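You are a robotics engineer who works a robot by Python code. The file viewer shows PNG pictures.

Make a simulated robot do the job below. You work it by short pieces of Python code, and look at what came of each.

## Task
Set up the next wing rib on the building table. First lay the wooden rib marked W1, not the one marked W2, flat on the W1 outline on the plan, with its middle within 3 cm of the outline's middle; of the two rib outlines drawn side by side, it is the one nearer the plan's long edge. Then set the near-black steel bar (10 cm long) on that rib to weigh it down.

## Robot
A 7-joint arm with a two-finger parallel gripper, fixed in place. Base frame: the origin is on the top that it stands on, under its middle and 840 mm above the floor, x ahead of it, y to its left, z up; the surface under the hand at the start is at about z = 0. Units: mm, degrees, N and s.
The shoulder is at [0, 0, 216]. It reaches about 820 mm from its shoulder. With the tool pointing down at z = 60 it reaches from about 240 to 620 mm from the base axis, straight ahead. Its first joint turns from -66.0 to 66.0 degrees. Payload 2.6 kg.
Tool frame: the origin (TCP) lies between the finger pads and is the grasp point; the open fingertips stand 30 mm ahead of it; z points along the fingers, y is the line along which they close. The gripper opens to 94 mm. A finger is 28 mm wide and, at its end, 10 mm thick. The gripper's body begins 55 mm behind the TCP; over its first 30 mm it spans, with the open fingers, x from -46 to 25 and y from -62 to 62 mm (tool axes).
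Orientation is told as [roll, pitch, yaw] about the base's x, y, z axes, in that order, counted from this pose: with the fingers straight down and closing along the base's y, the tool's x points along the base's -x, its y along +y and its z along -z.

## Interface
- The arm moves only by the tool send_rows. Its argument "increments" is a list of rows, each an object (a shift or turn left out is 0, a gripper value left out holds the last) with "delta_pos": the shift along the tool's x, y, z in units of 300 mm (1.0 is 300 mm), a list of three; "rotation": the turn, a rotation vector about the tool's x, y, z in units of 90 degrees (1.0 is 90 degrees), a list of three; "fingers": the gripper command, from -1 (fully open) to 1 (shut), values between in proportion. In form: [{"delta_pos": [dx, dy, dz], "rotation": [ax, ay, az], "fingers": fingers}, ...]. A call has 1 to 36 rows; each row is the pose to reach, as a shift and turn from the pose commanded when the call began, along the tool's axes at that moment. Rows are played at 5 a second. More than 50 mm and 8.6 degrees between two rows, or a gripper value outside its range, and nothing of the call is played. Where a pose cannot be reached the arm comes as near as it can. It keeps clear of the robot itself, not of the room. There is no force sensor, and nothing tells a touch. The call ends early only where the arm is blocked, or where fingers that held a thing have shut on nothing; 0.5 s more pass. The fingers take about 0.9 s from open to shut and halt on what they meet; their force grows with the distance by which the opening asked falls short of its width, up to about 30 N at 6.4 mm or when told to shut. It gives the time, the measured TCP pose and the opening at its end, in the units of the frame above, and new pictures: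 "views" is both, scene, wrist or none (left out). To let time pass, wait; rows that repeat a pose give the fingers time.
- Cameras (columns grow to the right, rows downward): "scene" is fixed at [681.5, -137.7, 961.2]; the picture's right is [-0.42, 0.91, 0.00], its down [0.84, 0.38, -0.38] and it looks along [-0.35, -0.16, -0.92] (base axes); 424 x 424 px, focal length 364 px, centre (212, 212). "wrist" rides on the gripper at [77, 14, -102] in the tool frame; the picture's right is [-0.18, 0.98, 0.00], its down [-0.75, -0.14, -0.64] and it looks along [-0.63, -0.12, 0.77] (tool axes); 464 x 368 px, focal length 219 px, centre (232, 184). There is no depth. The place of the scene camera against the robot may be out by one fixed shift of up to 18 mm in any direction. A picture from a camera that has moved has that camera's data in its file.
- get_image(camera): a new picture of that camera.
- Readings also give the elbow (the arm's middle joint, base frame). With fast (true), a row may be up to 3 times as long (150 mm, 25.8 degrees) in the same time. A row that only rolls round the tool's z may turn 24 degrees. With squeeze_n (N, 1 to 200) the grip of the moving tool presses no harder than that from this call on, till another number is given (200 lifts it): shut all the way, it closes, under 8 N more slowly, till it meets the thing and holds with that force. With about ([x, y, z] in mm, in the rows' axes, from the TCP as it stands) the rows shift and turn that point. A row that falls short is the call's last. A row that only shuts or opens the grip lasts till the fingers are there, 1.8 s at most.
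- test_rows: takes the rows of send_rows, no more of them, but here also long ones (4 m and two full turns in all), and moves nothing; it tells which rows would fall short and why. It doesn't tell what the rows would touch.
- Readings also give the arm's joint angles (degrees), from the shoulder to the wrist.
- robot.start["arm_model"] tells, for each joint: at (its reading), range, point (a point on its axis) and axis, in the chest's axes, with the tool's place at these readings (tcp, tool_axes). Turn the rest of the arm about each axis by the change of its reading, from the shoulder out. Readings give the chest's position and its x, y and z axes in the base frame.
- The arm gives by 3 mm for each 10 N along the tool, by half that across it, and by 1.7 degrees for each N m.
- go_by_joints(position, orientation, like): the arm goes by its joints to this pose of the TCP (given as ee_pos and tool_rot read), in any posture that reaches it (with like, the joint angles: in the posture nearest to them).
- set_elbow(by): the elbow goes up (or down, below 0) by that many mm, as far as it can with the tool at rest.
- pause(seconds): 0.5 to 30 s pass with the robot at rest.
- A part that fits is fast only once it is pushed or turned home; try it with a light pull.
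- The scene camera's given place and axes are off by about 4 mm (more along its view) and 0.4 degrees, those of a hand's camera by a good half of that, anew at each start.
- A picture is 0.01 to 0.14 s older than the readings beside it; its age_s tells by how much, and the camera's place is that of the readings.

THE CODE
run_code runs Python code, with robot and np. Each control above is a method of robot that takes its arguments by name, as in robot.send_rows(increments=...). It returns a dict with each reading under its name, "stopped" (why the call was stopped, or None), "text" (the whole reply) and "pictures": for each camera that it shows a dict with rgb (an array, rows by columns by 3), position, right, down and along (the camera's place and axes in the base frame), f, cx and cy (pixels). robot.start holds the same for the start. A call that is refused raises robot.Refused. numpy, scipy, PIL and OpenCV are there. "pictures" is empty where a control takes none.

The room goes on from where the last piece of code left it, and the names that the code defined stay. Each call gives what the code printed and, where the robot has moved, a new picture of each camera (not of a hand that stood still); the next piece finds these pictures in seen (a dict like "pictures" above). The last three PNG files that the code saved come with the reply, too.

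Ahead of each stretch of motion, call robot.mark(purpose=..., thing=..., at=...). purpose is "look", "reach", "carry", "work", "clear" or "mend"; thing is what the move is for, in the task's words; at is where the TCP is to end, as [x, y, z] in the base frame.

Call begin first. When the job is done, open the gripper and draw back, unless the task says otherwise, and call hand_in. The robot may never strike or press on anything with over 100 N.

Request:
begin()

```text
The code runs in /workdir/runs/start0.
time: 0.0
ee_pos: [390.2, -1.7, 270.6]
tool_rot: [0.0, -0.1, 0.0]
finger_gap: 94.0
joint angles: [0.5, 10.1, 0.3, 93.7, -27.0, 90.9, -27.1]
elbow: [82.5, 1.0, 515.6]
chest position: [0.2, 0.3, 216.4]
chest axes: [[1.0, 0.0004, 0.0], [-0.0004, 1.0, 0.0], [0.0, 0.0, 1.0]]
at 0 s; pictures: scene, wrist
```

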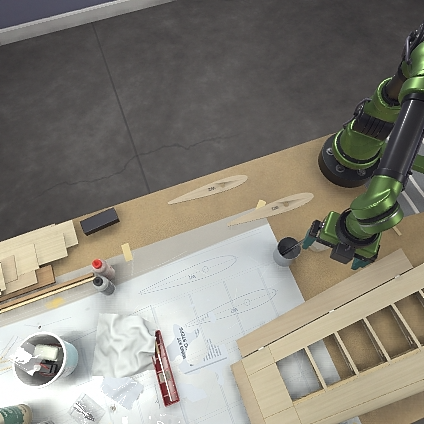

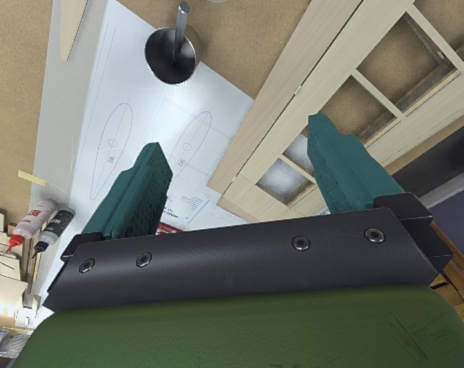

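```python
from PIL import Image
import json
S=robot.start
for k,v in S.items():
    if k not in('pictures',): print(k, v)
for c,p in S['pictures'].items():
    print(c,{k:v for k,v in p.items() if k!='rgb'})
sc=S['pictures']['scene']; wr=S['pictures']['wrist']
def crop(p,box,s,name):
    im=Image.fromarray(p['rgb'] if isinstance(p,dict) else p).crop(box)
    im=im.resize((int(im.width*s),int(im.height*s)),Image.BICUBIC); im.save(name)
crop(sc,(0,0,424,424),3,'a.png')
crop(sc,(130,160,330,330),6,'b.png')
crop(wr,(0,0,464,368),3,'c.png')
```

```text
stopped None
text time: 0.0
ee_pos: [390.2, -1.7, 270.6]
tool_rot: [0.0, -0.1, 0.0]
finger_gap: 94.0
joint angles: [0.5, 10.1, 0.3, 93.7, -27.0, 90.9, -27.1]
elbow: [82.5, 1.0, 515.6]
chest position: [0.2, 0.3, 216.4]
chest axes: [[1.0, 0.0004, 0.0], [-0.0004, 1.0, 0.0], [0.0, 0.0, 1.0]]
time 0.0
ee_pos [390.2, -1.7, 270.6]
tool_rot [0.0, -0.1, 0.0]
finger_gap 94.0
joint angles [0.5, 10.1, 0.3, 93.7, -27.0, 90.9, -27.1]
elbow [82.5, 1.0, 515.6]
chest position [0.2, 0.3, 216.4]
chest axes [[1.0, 0.0004, 0.0], [-0.0004, 1.0, 0.0], [0.0, 0.0, 1.0]]
arm_model {'at': [0.52, 10.11, 0.32, 93.67, -27.0, 90.91, -27.15], 'range': [[-64.0, 64.0], [-84.0, 118.0], [-147.0, 147.0], [2.0, 147.0], [-164.0, 164.0], [-164.0, 164.0], [-172.0, 172.0]], 'point': [[0.0, 0.0, -116.0], [0.0, 0.0, 0.0], [16.3, -0.1, 91.6], [81.8, -0.6, 300.3], [184.8, -1.0, 303.7], [389.5, -1.6, 253.5], [389.5, -1.6, 188.5]], 'axis': [[0.0, 0.0, -1.0], [0.0091, 1.0, 0.0], [0.1756, -0.0016, 0.9845], [0.0036, 1.0, 0.001], [0.9712, -0.0032, -0.2382], [0.3949, 0.7707, -0.5001], [0.0001, 0.0, -1.0]], 'slides': [False, False, False, False, False, False, False], 'tcp': [389.5, -1.6, 53.5], 'tool_axes': [[-1.0, -0.0004, -0.0001], [-0.0004, 1.0, 0.0], [0.0001, 0.0, -1.0]]}
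scene {'position': array([ 681.5, -137.7,  961.2]), 'right': array([-0.4158,  0.9095,  0.    ]), 'down': array([ 0.8401,  0.3841, -0.3832]), 'along': array([-0.3485, -0.1593, -0.9237]), 'f': 363.7, 'cx': 212.0, 'cy': 212.0, 'age_s': 0.114}
wrist {'position': array([312. ,  12.3, 372. ]), 'right': array([1.827e-01, 9.831e-01, 5.000e-04]), 'down': array([ 0.7537, -0.1404,  0.642 ]), 'along': array([ 0.6312, -0.1168, -0.7667]), 'f': 219.3, 'cx': 232.0, 'cy': 184.0, 'age_s': 0.103}
at 0 s; pictures: a.png, b.png, c.png
```

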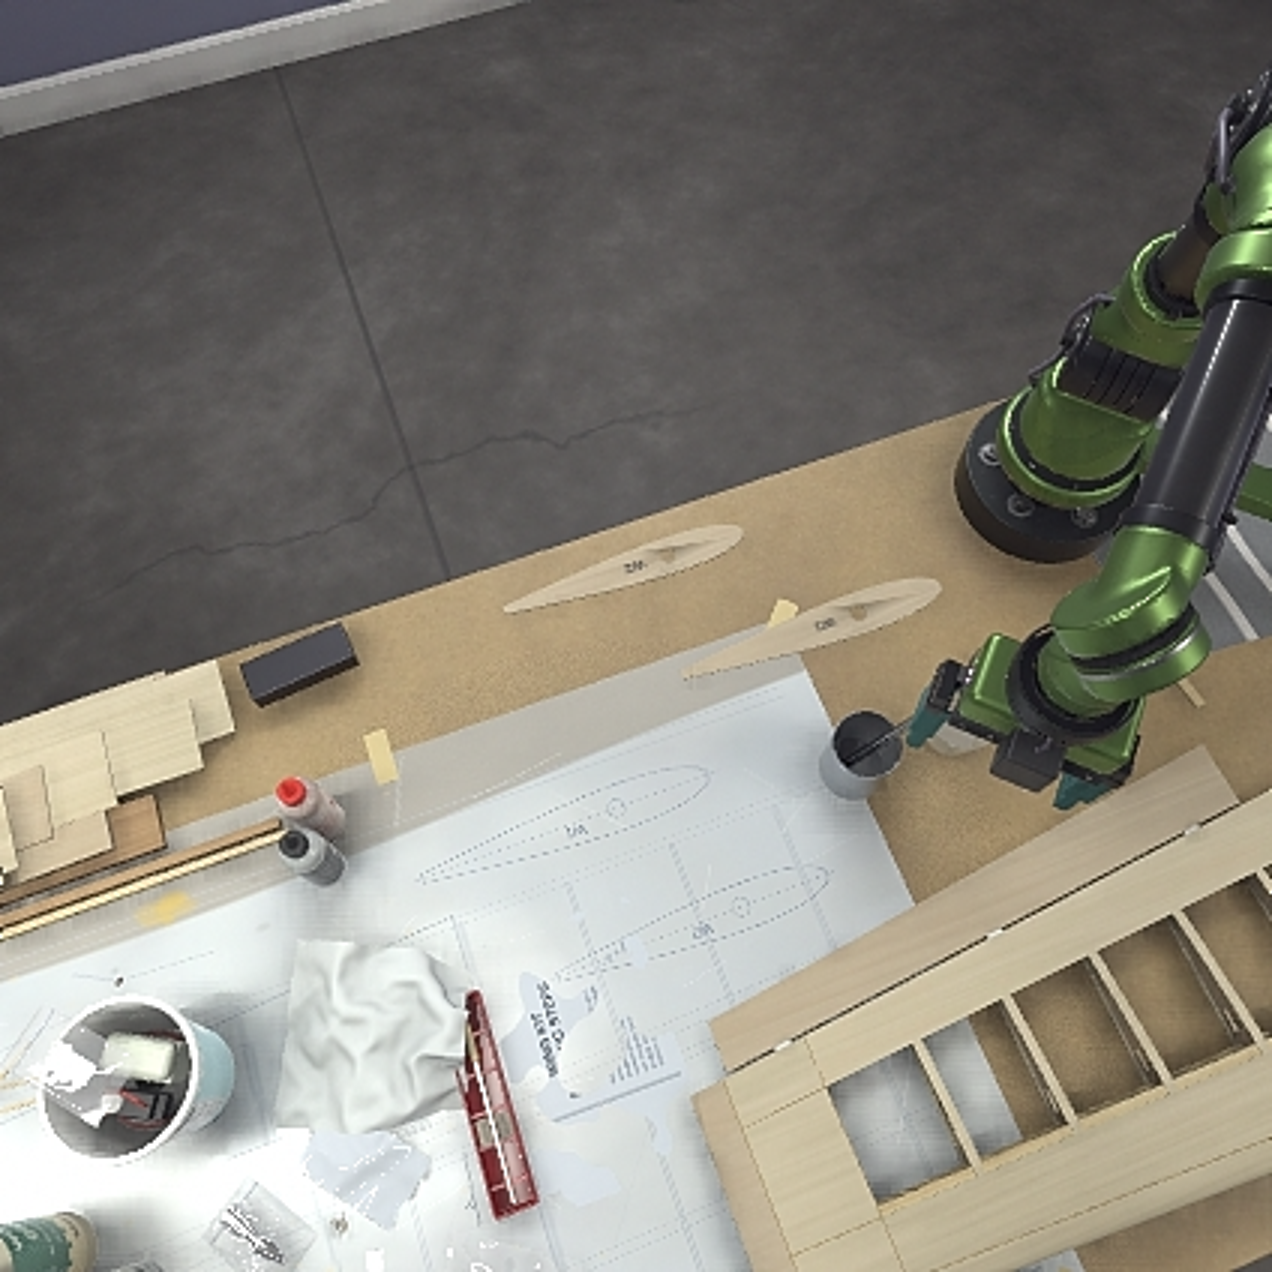

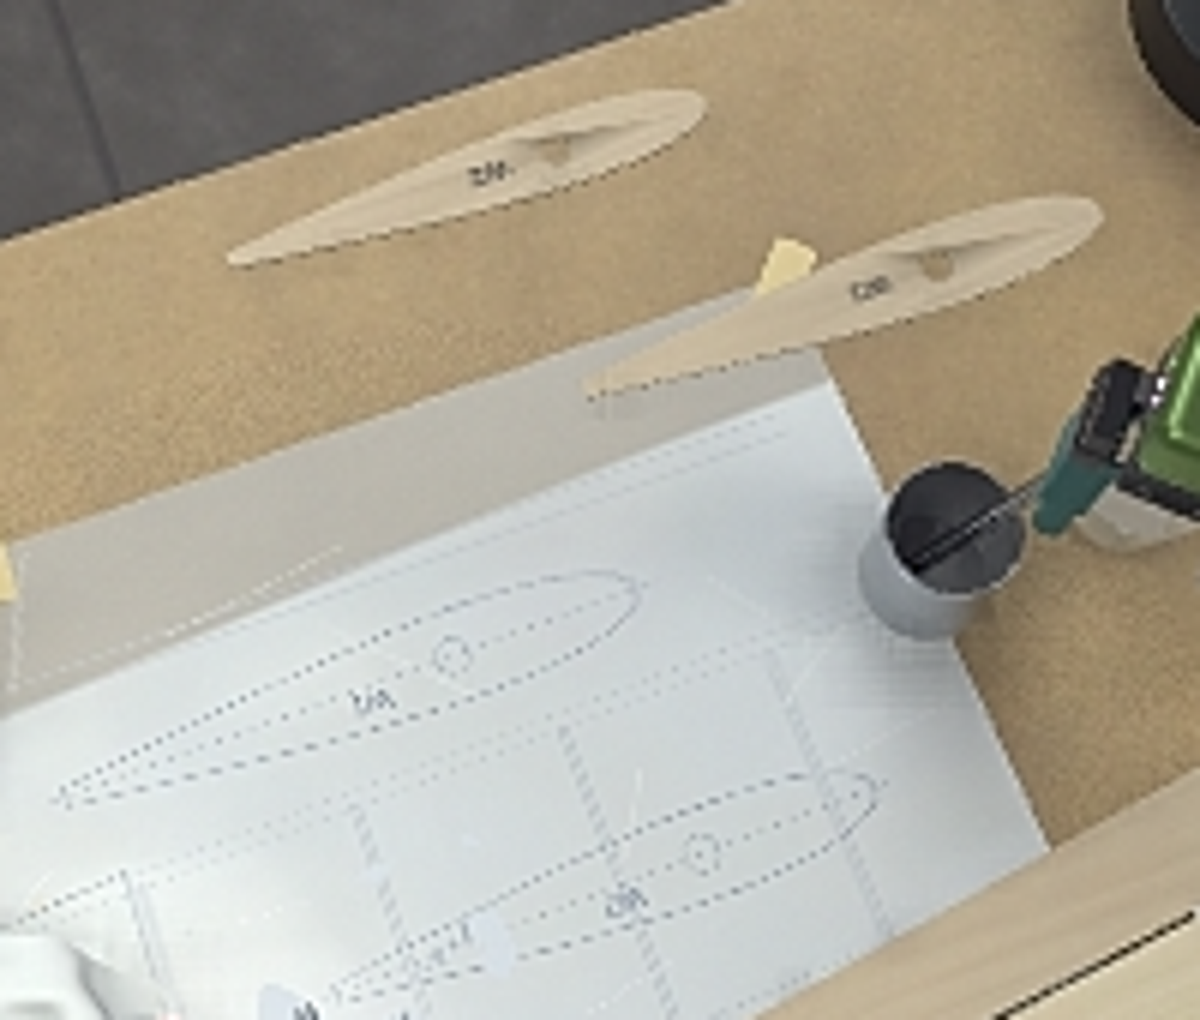

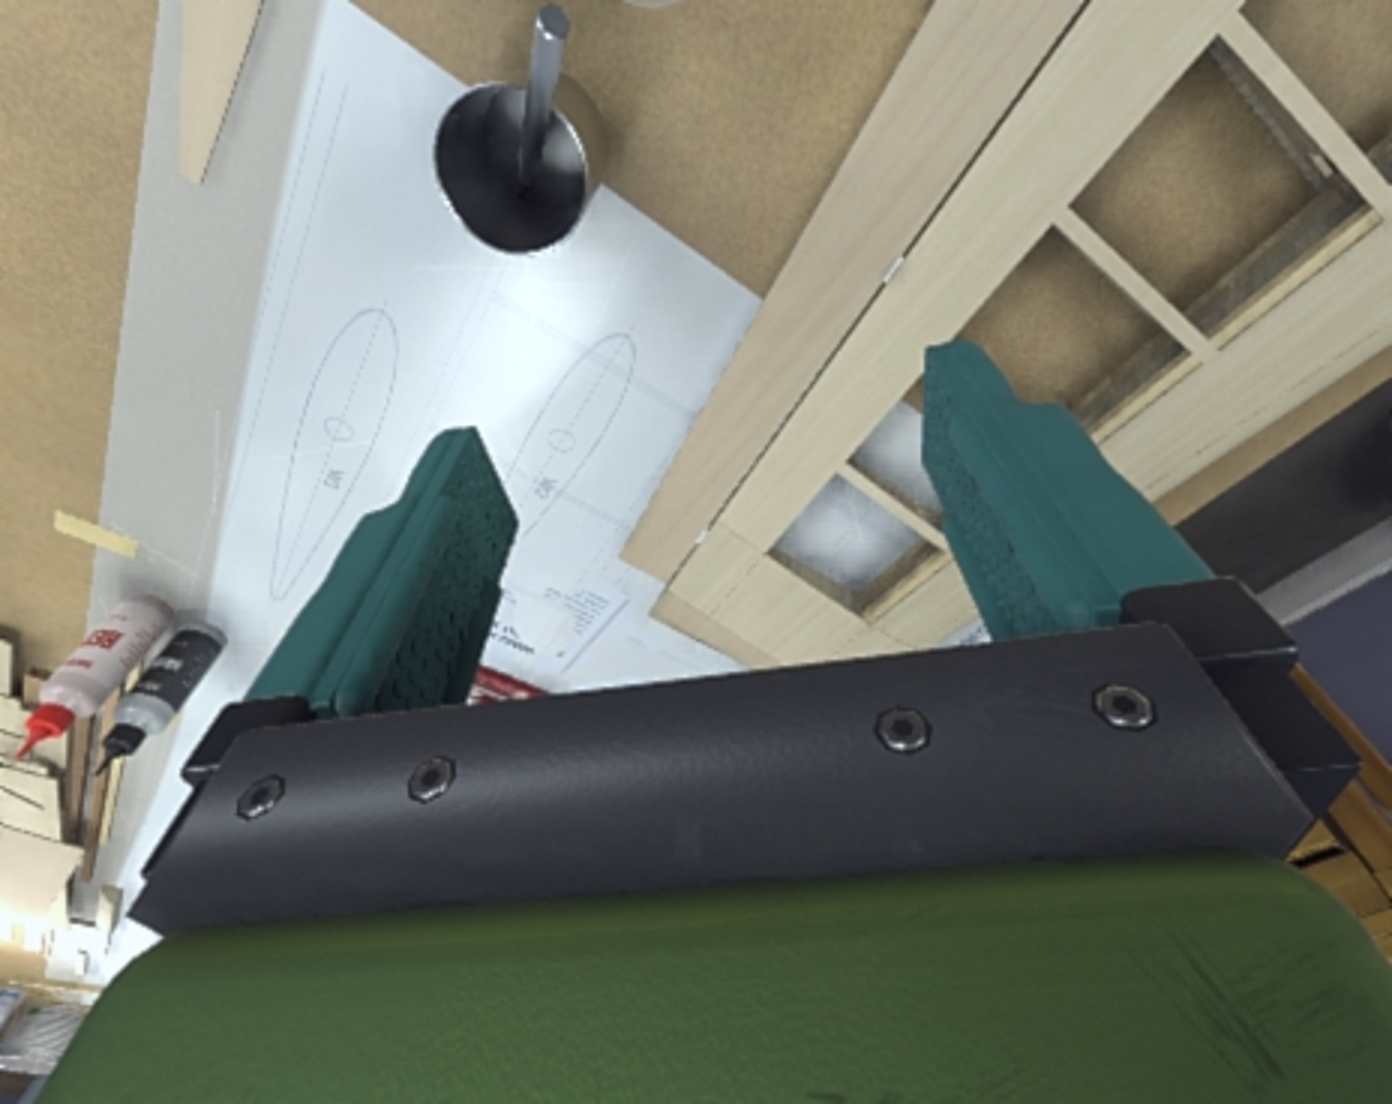

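```python
import cv2
def ray(p,u,v):
    d=np.array(p['along'])+np.array(p['right'])*(u-p['cx'])/p['f']+np.array(p['down'])*(v-p['cy'])/p['f']
    return np.array(p['position'],float),d/np.linalg.norm(d)
def bp(p,u,v,z=0):
    o,d=ray(p,u,v); return o+d*(z-o[2])/d[2]
def proj(p,X):
    X=np.array(X,float)-p['position']
    zz=X@p['along']
    return np.stack([p['cx']+p['f']*(X@p['right'])/zz, p['cy']+p['f']*(X@p['down'])/zz],-1)
def tri(obs):
    A=np.zeros((3,3));b=np.zeros(3)
    for p,u,v in obs:
        o,d=ray(p,u,v);M=np.eye(3)-np.outer(d,d);A+=M;b+=M@o
    X=np.linalg.solve(A,b)
    return X,[np.linalg.norm(np.cross(X-ray(*o)[0],ray(*o)[1])) for o in obs]
def avg(cam,n=8):
    ims=[]
    for i in range(n):
        r=robot.get_image(camera=cam); p=r['pictures'][cam]; ims.append(p['rgb'].astype(float))
    q=dict(p); q['rgb']=np.mean(ims,0).round().astype(np.uint8); q['sd']=np.std(ims,0).mean()
    return q
def ortho(p,x0,x1,y0,y1,s,name,z=0,grid=50):
    # picture: right = +y... rows = +x  (like the scene camera)
    xs=np.arange(x0,x1,1/s); ys=np.arange(y0,y1,1/s)
    Y,X=np.meshgrid(ys,xs)
    uv=proj(p,np.stack([X,Y,np.full_like(X,z)],-1)).astype(np.float32)-0.5
    im=cv2.remap(p['rgb'],uv[...,0],uv[...,1],cv2.INTER_CUBIC)
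    im=np.ascontiguousarray(im)
    if grid:
      for x in range(int(np.ceil(x0/grid)*grid),x1,grid):
        for y in range(int(np.ceil(y0/grid)*grid),y1,grid):
            cv2.drawMarker(im,(int((y-y0)*s),int((x-x0)*s)),(255,0,0),cv2.MARKER_CROSS,7,1)
        cv2.putText(im,str(x),(2,int((x-x0)*s)),0,0.45,(255,0,0),1)
      for y in range(int(np.ceil(y0/grid)*grid),y1,grid):
        cv2.putText(im,str(y),(int((y-y0)*s),12),0,0.45,(255,0,0),1)
    if name: Image.fromarray(im).save(name)
    return im
sc0=avg('scene',10); wr0=avg('wrist',6)
print(sc0['sd'],wr0['sd'])
ortho(sc0,-50,600,-750,50,1.6,'a.png')
ortho(wr0,150,650,-500,100,2,'b.png')
crop(sc0,(160,165,320,235),9,'c.png')
```

```text
0.7011410743446675 3.524626129131188
at 0 s; pictures: a.png, b.png, c.png
```

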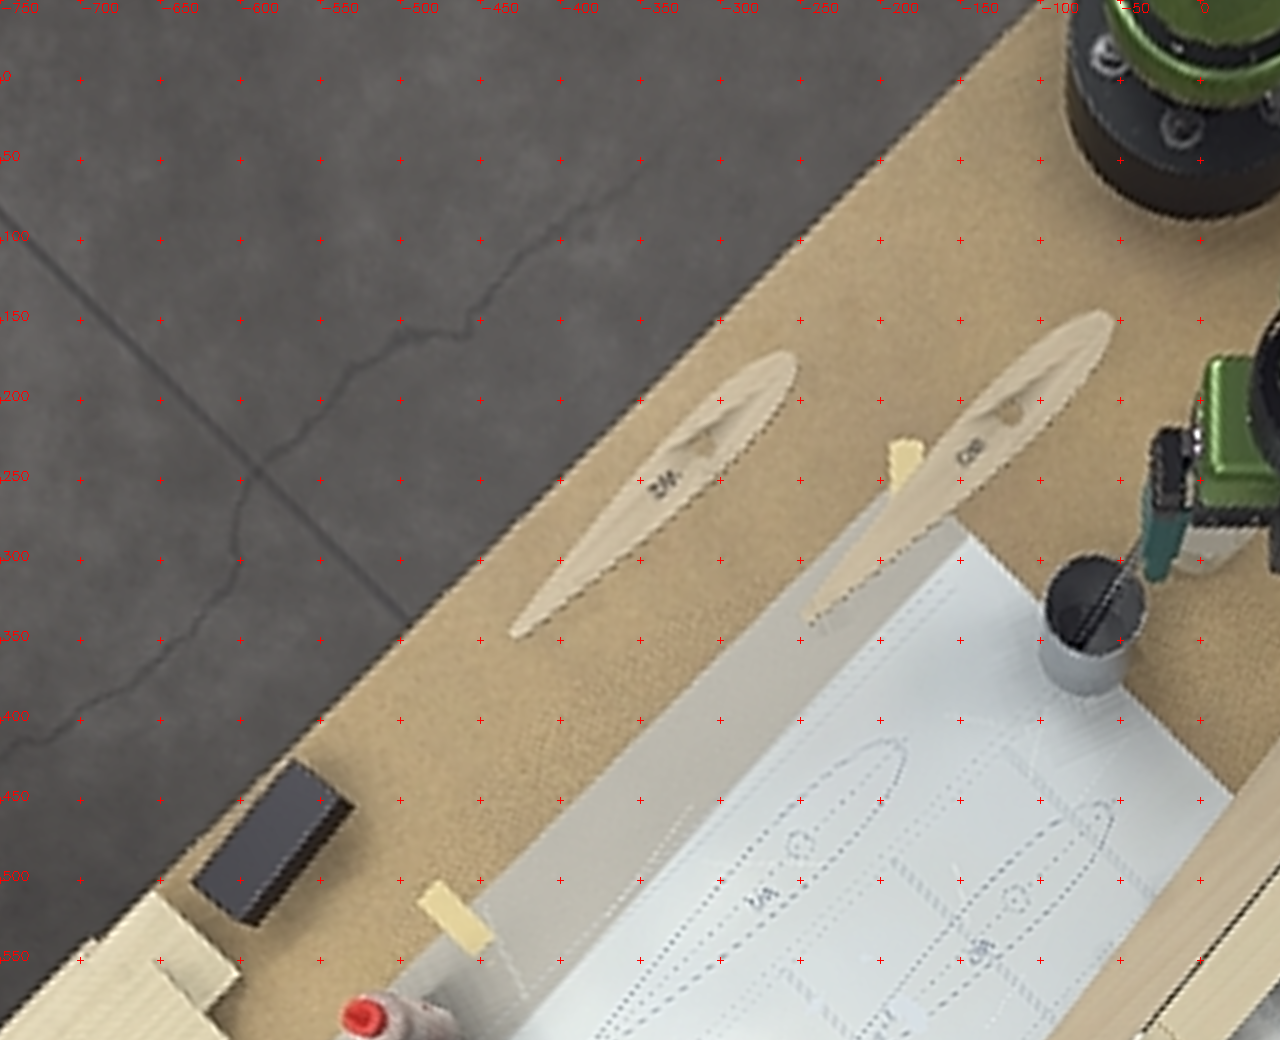

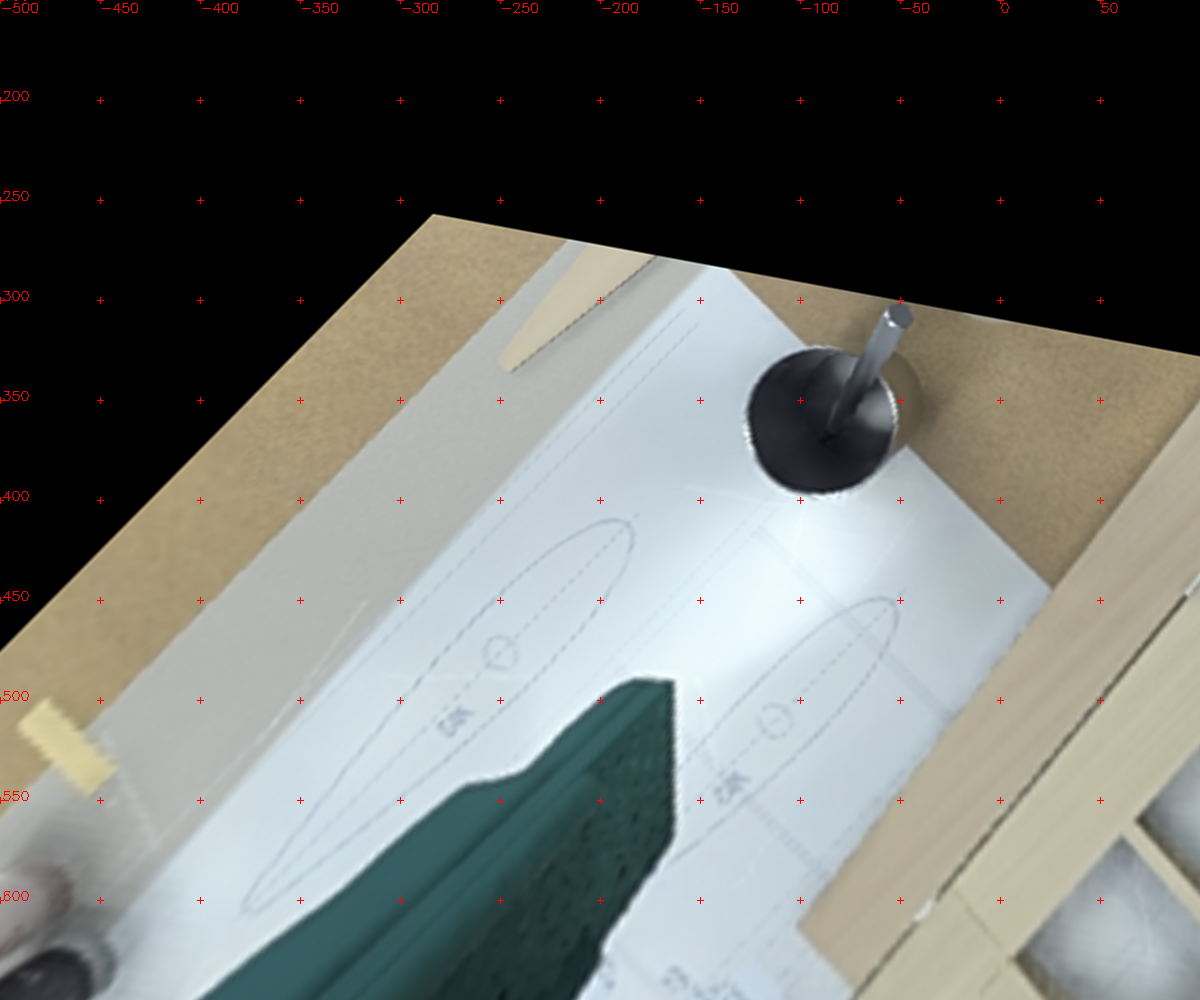

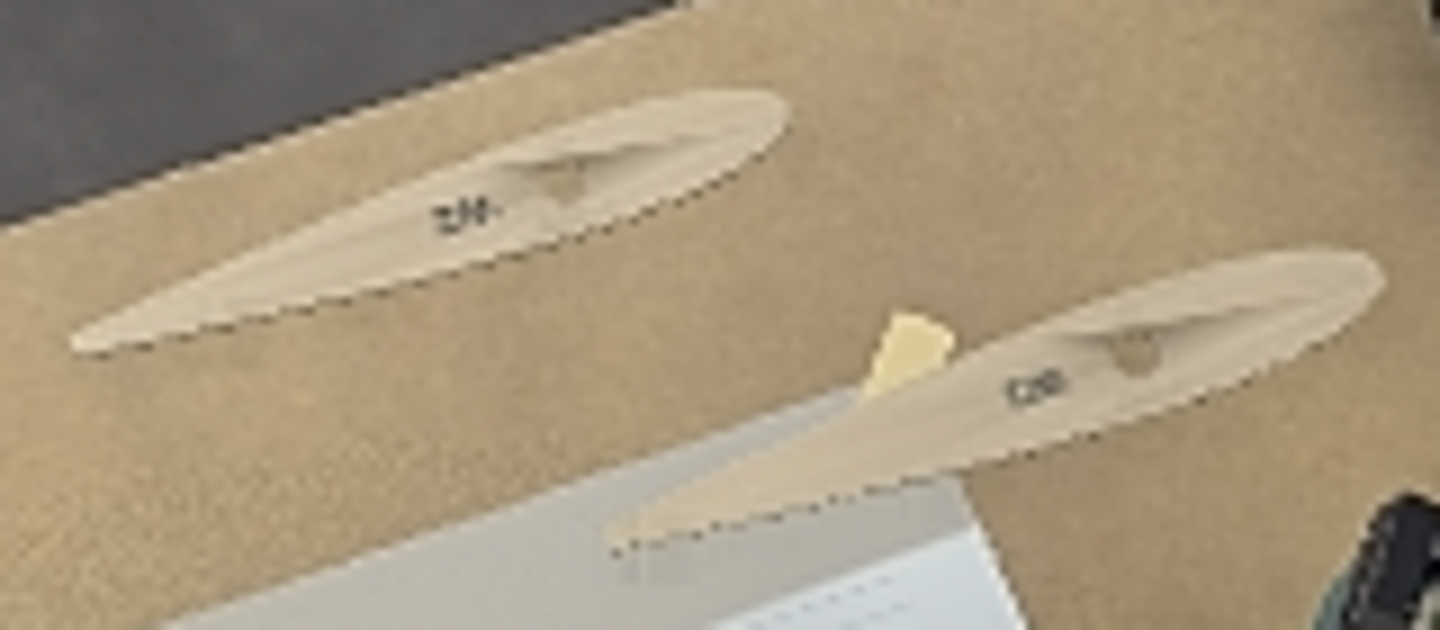

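```python
from scipy.spatial.transform import Rotation as Rot, Slerp
print('cup rim',tri([(sc0,289.3,248),(wr0,170.5,55.5)]))
print('red tip',tri([(sc0,96,263.5),(wr0,6.5,252)]))
print('black tip',tri([(sc0,97,281),(wr0,32.5,258)]))
print('outline hole W1',tri([(sc0,205.4,269.2),(wr0,112.7,143)]))
print('outline hole W2',tri([(sc0,247,302.3),(wr0,187,146.7)]))
for z in (100,120,140,160,180): 
    X=bp(wr0,184,7,z); print('pen top',X,proj(sc0,X))
R0=np.diag([-1.,1,-1])
def Rm(rpy): return Rot.from_euler('xyz',rpy,degrees=True).as_matrix()@R0
cmd={'p':np.array(S['ee_pos'],float),'R':Rm(S['tool_rot'])}
def mkrows(poses,base=None):
    base=base or cmd
    rows=[]
    for t in poses:
        p,R=t[0],t[1]
        r={'delta_pos':(base['R'].T@(np.array(p)-base['p'])/300).tolist(),'rotation':(Rot.from_matrix(base['R'].T@R).as_rotvec(degrees=True)/90).tolist()}
        if len(t)>2 and t[2] is not None: r['fingers']=float(t[2])
        rows.append(r)
    return rows
def test(poses):
    r=robot.test_rows(increments=mkrows(poses)); print(r['text']); return r
test([([225,-134,200],Rm([0,0,-44])),([225,-134,110],Rm([0,0,-44])),([222,-131,31],Rm([0,0,-44])),([222,-131,80],Rm([0,0,-44])),([488,-260,80],Rm([0,0,-44])),([488,-260,31],Rm([0,0,-44]))])
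for th in (30,35,40,45):
    print(th); test([([400,-450,200],Rm([0,-th,-48])),([470,-567,90],Rm([0,-th,-48])),([470,-567,33],Rm([0,-th,-48]))])
crop(sc0,(55,195,145,305),10,'a.png')
crop(sc0,(260,195,400,290),8,'b.png')
```

```text
cup rim (array([350.06902858, -71.09267617,  61.77841713]), [np.float64(0.9501086290069168), np.float64(0.9501086290068997)])
red tip (array([ 596.88568259, -474.18678974,  134.01176776]), [np.float64(3.3715992322240247), np.float64(3.371599232223876)])
black tip (array([ 631.1727367 , -452.41993401,  128.51995274]), [np.float64(2.925414536414532), np.float64(2.9254145364146593)])
outline hole W1 (array([ 476.89362548, -250.88770094,   -1.73092953]), [np.float64(0.34441953308988627), np.float64(0.3444195330897122)])
outline hole W2 (array([ 511.40250507, -114.73589119,   -3.78530582]), [np.float64(0.6999269459309877), np.float64(0.6999269459310239)])
pen top [308.37809274 -33.98540227 100.        ] [311.8162655  234.56172255]
pen top [308.64440945 -30.58206386 120.        ] [315.17946302 232.53961662]
pen top [308.91072616 -27.17872546 140.        ] [318.6902683  230.42876225]
pen top [309.17704287 -23.77538706 160.        ] [322.35861692 228.22318573]
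pen top [309.44335958 -20.37204866 180.        ] [326.19535665 225.91636488]
every row is in reach
30
would fall short: row 2, 3 (row 2: the arm is stretched; short by 22.0 mm and 0.0 degrees; no clear posture reaches the last pose from here; it does with the tool turned by [-22.0, -20.0, 0.0] degrees about the base axes)
35
every row is in reach
40
every row is in reach
45
every row is in reach
at 0 s; pictures: scene, wrist, a.png, b.png
```

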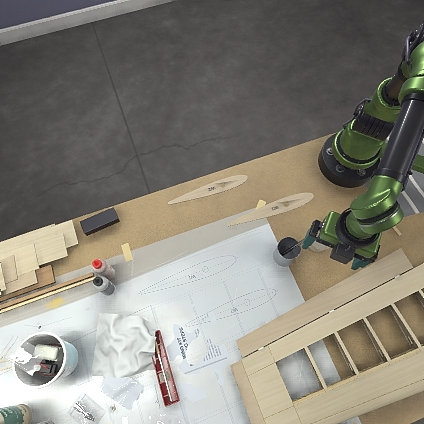

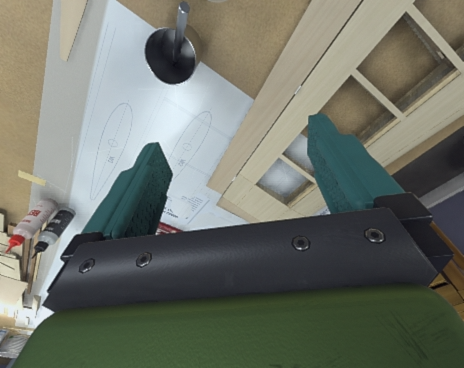

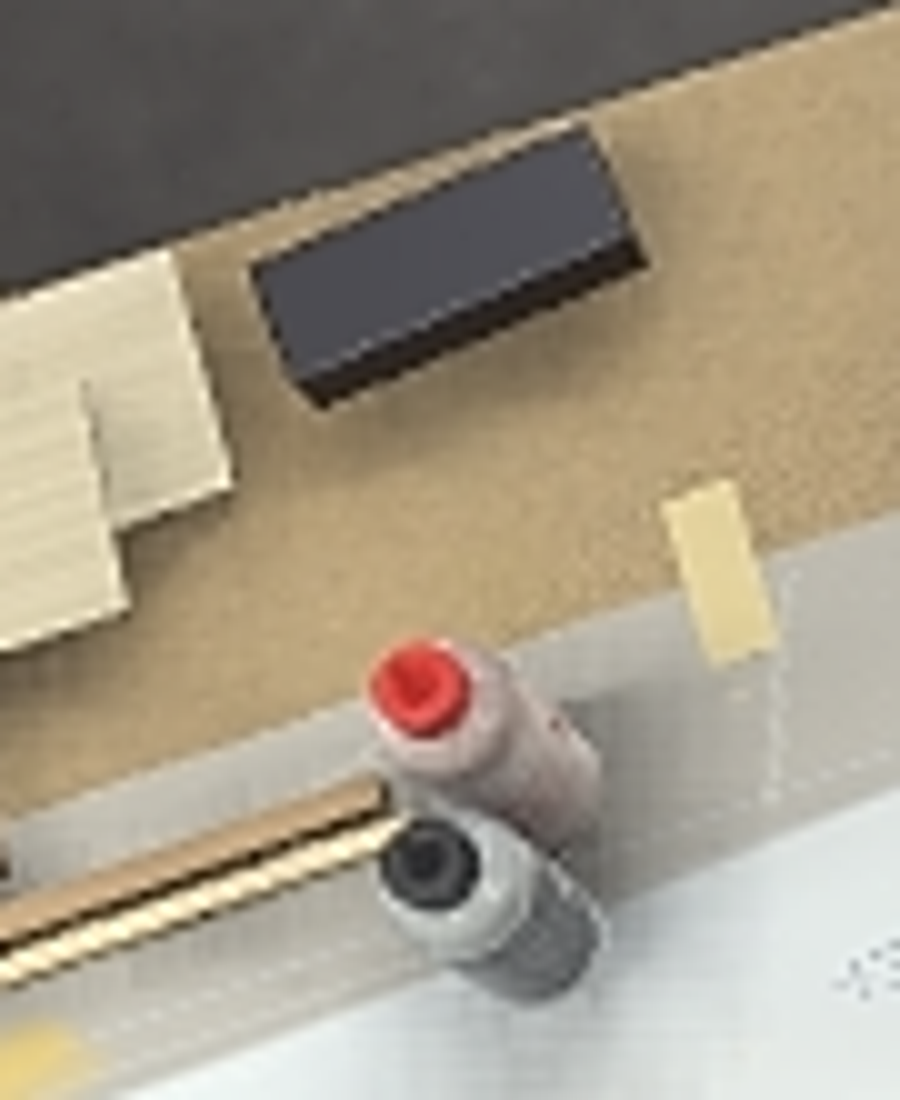

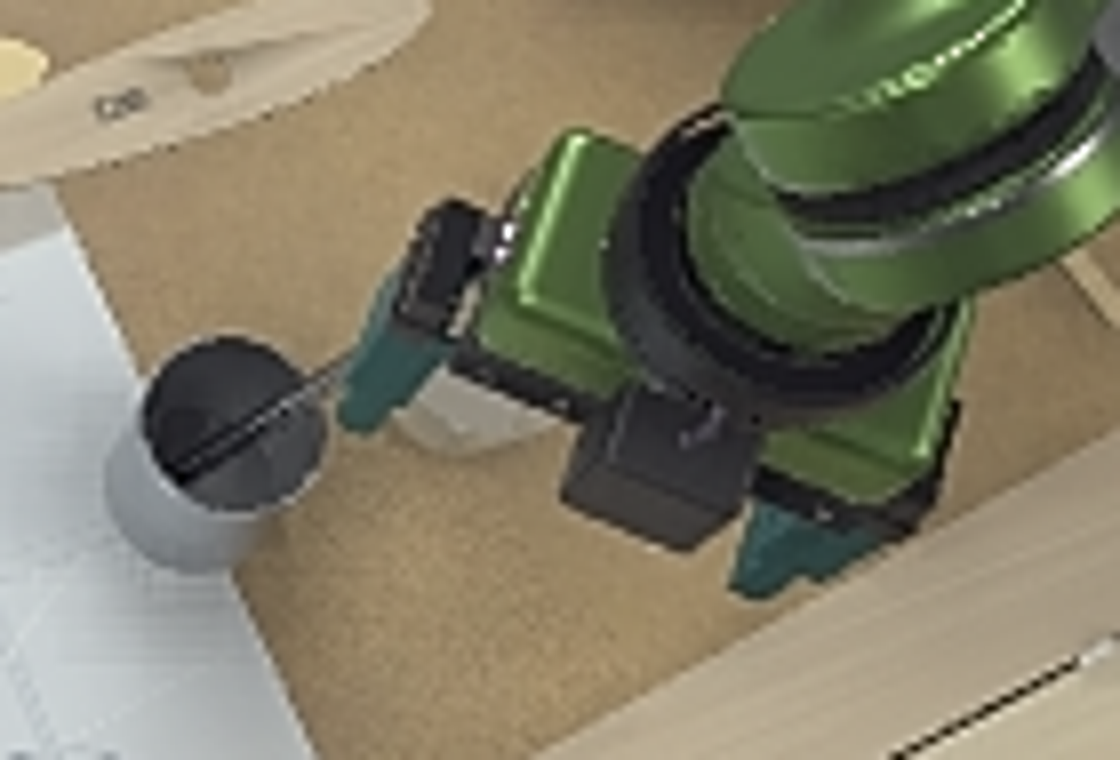

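```python
from scipy.special import comb
def gap2f(g): return float(np.clip(1-2*g/94,-1,1))
cmd['f']=-1.0
def bez(P,n=400):
    P=np.array(P,float);k=len(P)-1;t=np.linspace(0,1,n)[:,None]
    return sum(comb(k,i)*t**i*(1-t)**(k-i)*P[i] for i in range(k+1))
def path(ctrl,R1,n,f1=None,rs=(0,1),start=None):
    st=start or cmd
    C=bez([st['p']]+list(ctrl)); L=np.r_[0,np.cumsum(np.linalg.norm(np.diff(C,axis=0),axis=1))]
    sl=Slerp([0,1],Rot.from_matrix([st['R'],R1])); out=[]
    for i in range(1,n+1):
        s=0.5-0.5*np.cos(np.pi*i/n)
        p=np.array([np.interp(s*L[-1],L,C[:,k]) for k in range(3)])
        a=np.clip((s-rs[0])/(rs[1]-rs[0]),0,1)
        out.append((p,sl(a).as_matrix(),None if f1 is None else f1))
    return out
def steps(poses):
    P=[cmd['p']]+[t[0] for t in poses];Rs=[cmd['R']]+[t[1] for t in poses]
    return max(np.linalg.norm(np.array(b)-a) for a,b in zip(P,P[1:])),max(np.degrees(Rot.from_matrix(a.T@b).magnitude()) for a,b in zip(Rs,Rs[1:]))
def run(poses,**kw):
    r=robot.send_rows(increments=mkrows(poses),**kw)
    print(r['text'],'| stopped:',r['stopped'])
    if r['stopped'] is None:
        cmd['p']=np.array(poses[-1][0],float);cmd['R']=poses[-1][1]
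    else:
        cmd['p']=np.array(r['ee_pos'],float);cmd['R']=Rm(r['tool_rot'])
    return r
ps=path([[290,-110,275],[224,-133,230],[224,-133,105]],Rm([0,0,-44.3]),12,gap2f(66),rs=(0,0.85))
for t in ps: print(t[0].round())
print(steps(ps)); t=test(ps)
if 'every row' in t['text']:
    robot.mark(purpose='reach',thing='wooden rib marked W1',at=[224,-133,31])
    r=run(ps)
    wr1=avg('wrist',6); sc1=avg('scene',3)
    crop(wr1,(0,0,464,368),3,'a.png')
    ortho(wr1,130,400,-330,-30,4,'b.png',z=3)
```

```text
[387.  -6. 271.]
[376. -17. 271.]
[358. -35. 270.]
[334. -57. 267.]
[306. -81. 259.]
[ 277. -103.  242.]
[ 251. -119.  215.]
[ 235. -128.  182.]
[ 227. -132.  151.]
[ 225. -133.  126.]
[ 224. -133.  110.]
[ 224. -133.  105.]
(np.float64(40.5773837248433), np.float64(6.744536141241912))
every row is in reach
time: 2.8
ee_pos: [223.9, -131.7, 104.8]
tool_rot: [0.2, 0.2, -44.1]
finger_gap: 66.0
joint angles: [16.1, 2.3, -14.8, 137.9, -10.9, 46.5, 0.1]
elbow: [36.2, -17.5, 522.7]
joints allow a turn about the tool's z of: [170.0, -170.0]
chest position: [0.2, 0.3, 216.4]
chest axes: [[1.0, 0.0, 0.0], [0.0, 1.0, 0.0], [0.0, 0.0, 1.0]] | stopped: None
at 3 s; pictures: scene, wrist, a.png, b.png
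```

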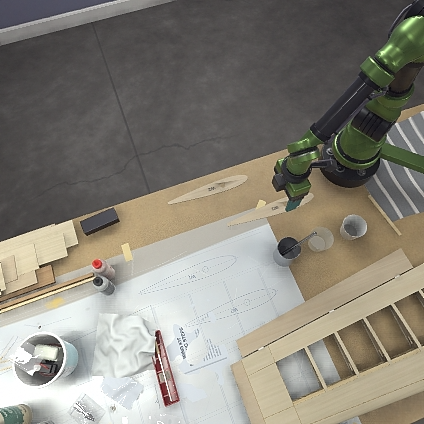

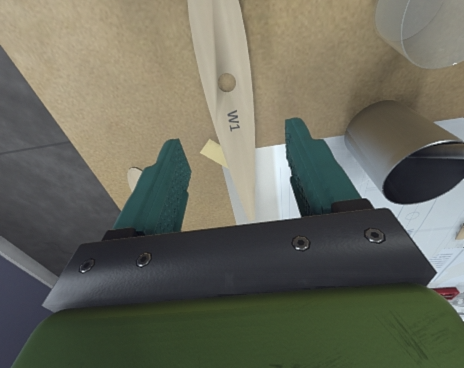

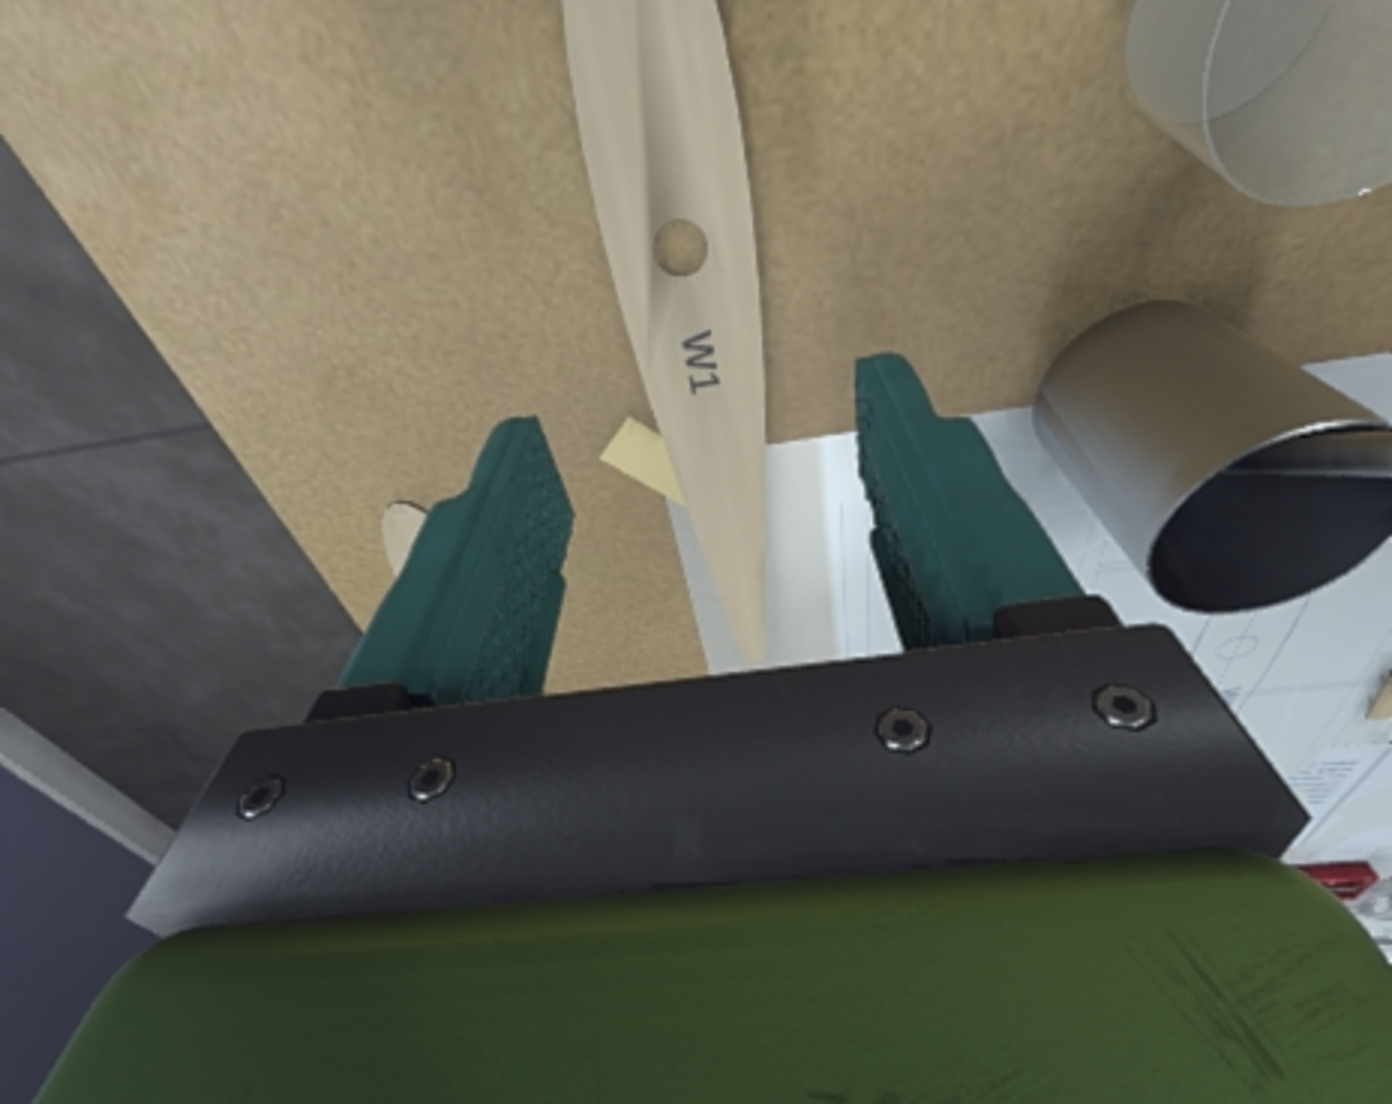

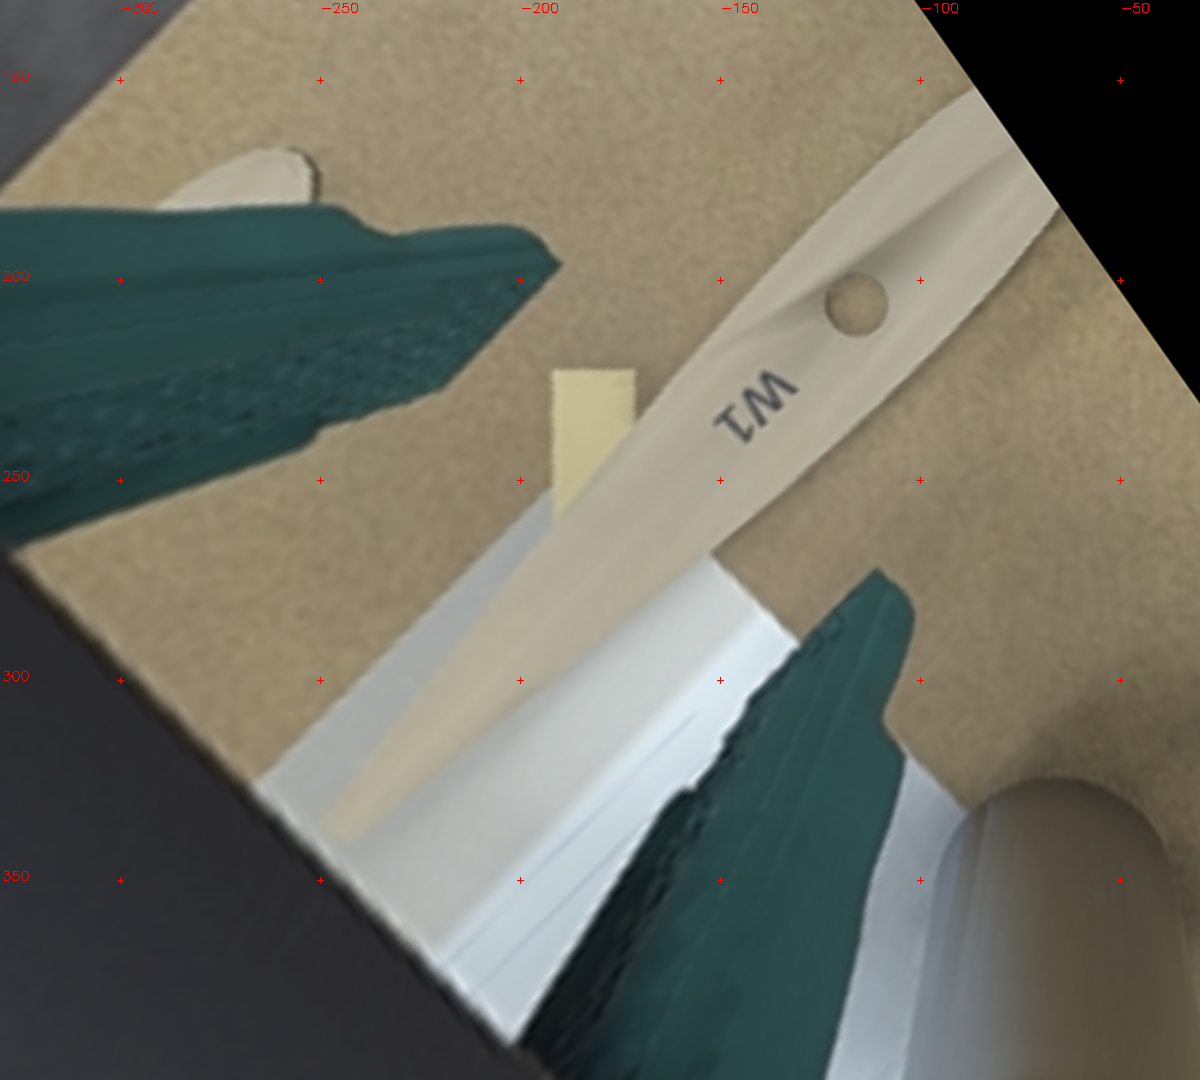

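```python
def toolcam(p,r):
    R=Rm(r['tool_rot']);t=np.array(r['ee_pos'])
    q=dict(p); q['position']=R.T@(p['position']-t)
    for k in('right','down','along'): q[k]=R.T@p[k]
    return q
tc=toolcam(wr1,r); print({k:v for k,v in tc.items() if k!='rgb'})
def bpy(p,u,v,y):
    o,d=ray(p,u,v);return o+d*(y-o[1])/d[1]
for nm,u,v,y in[('L66 near',537/3,416/3,-33),('L66 far',574/3,518/3,-33),('R66 near',856/3,358/3,33),('R66 far',857/3,462/3,33),('L94 near',474/3,427/3,-47),('L94 far',519/3,523/3,-47),('R94 near',925/3,347/3,47),('R94 far',923/3,450/3,47)]:
    print(nm,bpy(tc,u,v,y).round(1),bp(tc,u,v,30).round(1))
print('hole',bp(wr1,681/3,247/3,3),tri([(wr1,681/3,247/3),(sc0,160+1136/9,165+352/9)]))
print('tape c1',tri([(wr1,630/3,417/3),(sc0,160+955/9,165+330/9)]))
print('tape c2',tri([(wr1,599/3,457/3),(sc0,160+897/9,165+311/9)]))
print('W2 outline hole',tri([(wr1,1238/3,648/3),(wr0,187,146.7),(sc0,247,302.3)]))
def ortho2(p,c,yaw,a0,a1,b0,b1,s,name,z=0,grid=20):
    ex=np.array([np.cos(np.radians(yaw)),np.sin(np.radians(yaw)),0]);ey=np.array([-ex[1],ex[0],0])
    A,B=np.meshgrid(np.arange(a0,a1,1/s),np.arange(b1,b0,-1/s))
    X=np.array([c[0],c[1],z])+A[...,None]*ex+B[...,None]*ey
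    uv=proj(p,X).astype(np.float32)-0.5
    im=np.ascontiguousarray(cv2.remap(p['rgb'],uv[...,0],uv[...,1],cv2.INTER_CUBIC))
    if grid:
      for a in range(int(np.ceil(a0/grid)*grid),a1,grid):
        for b in range(int(np.ceil(b0/grid)*grid),b1,grid):
            cv2.drawMarker(im,(int((a-a0)*s),int((b1-b)*s)),(255,0,0),cv2.MARKER_CROSS,7,1)
            cv2.putText(im,str(b),(2,int((b1-b)*s)),0,0.4,(255,0,0),1)
        cv2.putText(im,str(a),(int((a-a0)*s),12),0,0.4,(255,0,0),1)
    if name: Image.fromarray(im).save(name)
    return im
ims=[ortho2(wr1,(206,-116),-45,-110,210,-40,40,4,None,z=3),ortho2(sc0,(206,-116),-45,-110,210,-40,40,4,None,z=3),ortho2(wr0,(476.5,-250),-45,-110,210,-40,40,4,None,z=0),ortho2(sc0,(476.5,-250),-45,-110,210,-40,40,4,None,z=0)]
Image.fromarray(np.vstack(ims)).save('a.png')
crop(wr1,(110,40,310,210),7,'b.png')
```

```text
{'position': array([  78.08567518,   13.46005125, -102.58169599]), 'right': array([-1.84027470e-01,  9.82941333e-01,  5.88716077e-04]), 'down': array([-0.75086988, -0.1401979 , -0.64531827]), 'along': array([-0.63427536, -0.11916332,  0.76387932]), 'f': 219.3, 'cx': 232.0, 'cy': 184.0, 'age_s': 0.106, 'sd': np.float64(3.9990951725002484)}
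L66 near [ 16.5 -33.   24.6] [ 13.9 -35.   30. ]
L66 far [-10.6 -33.   23.3] [-15.3 -35.5  30. ]
R66 near [22.6 33.  13.1] [14.5 35.9 30. ]
R66 far [-2.1 33.  15.9] [-11.6  35.3  30. ]
L94 near [ 16.9 -47.   23.7] [ 13.8 -50.   30. ]
L94 far [-10.3 -47.   24.3] [-14.2 -49.7  30. ]
R94 near [19.7 47.  18.8] [14.3 50.1 30. ]
R94 far [-2.6 47.  17.3] [-11.1  50.5  30. ]
hole [ 205.88151705 -115.51075311    3.        ] (array([ 206.3575777 , -117.83876462,   -2.87059481]), [np.float64(1.0170658103073535), np.float64(1.0170658103073225)])
tape c1 (array([ 223.64519251, -174.17448135,   -1.8704791 ]), [np.float64(0.42646445946821315), np.float64(0.426464459468208)])
tape c2 (array([ 223.76300953, -194.61016745,   -3.15407727]), [np.float64(0.6852251001585254), np.float64(0.6852251001585312)])
W2 outline hole (array([ 511.16817903, -112.60884736,    3.21393628]), [np.float64(3.311665540452199), np.float64(2.846230670814323), np.float64(3.1175469667274247)])
at 3 s; pictures: a.png, b.png
```

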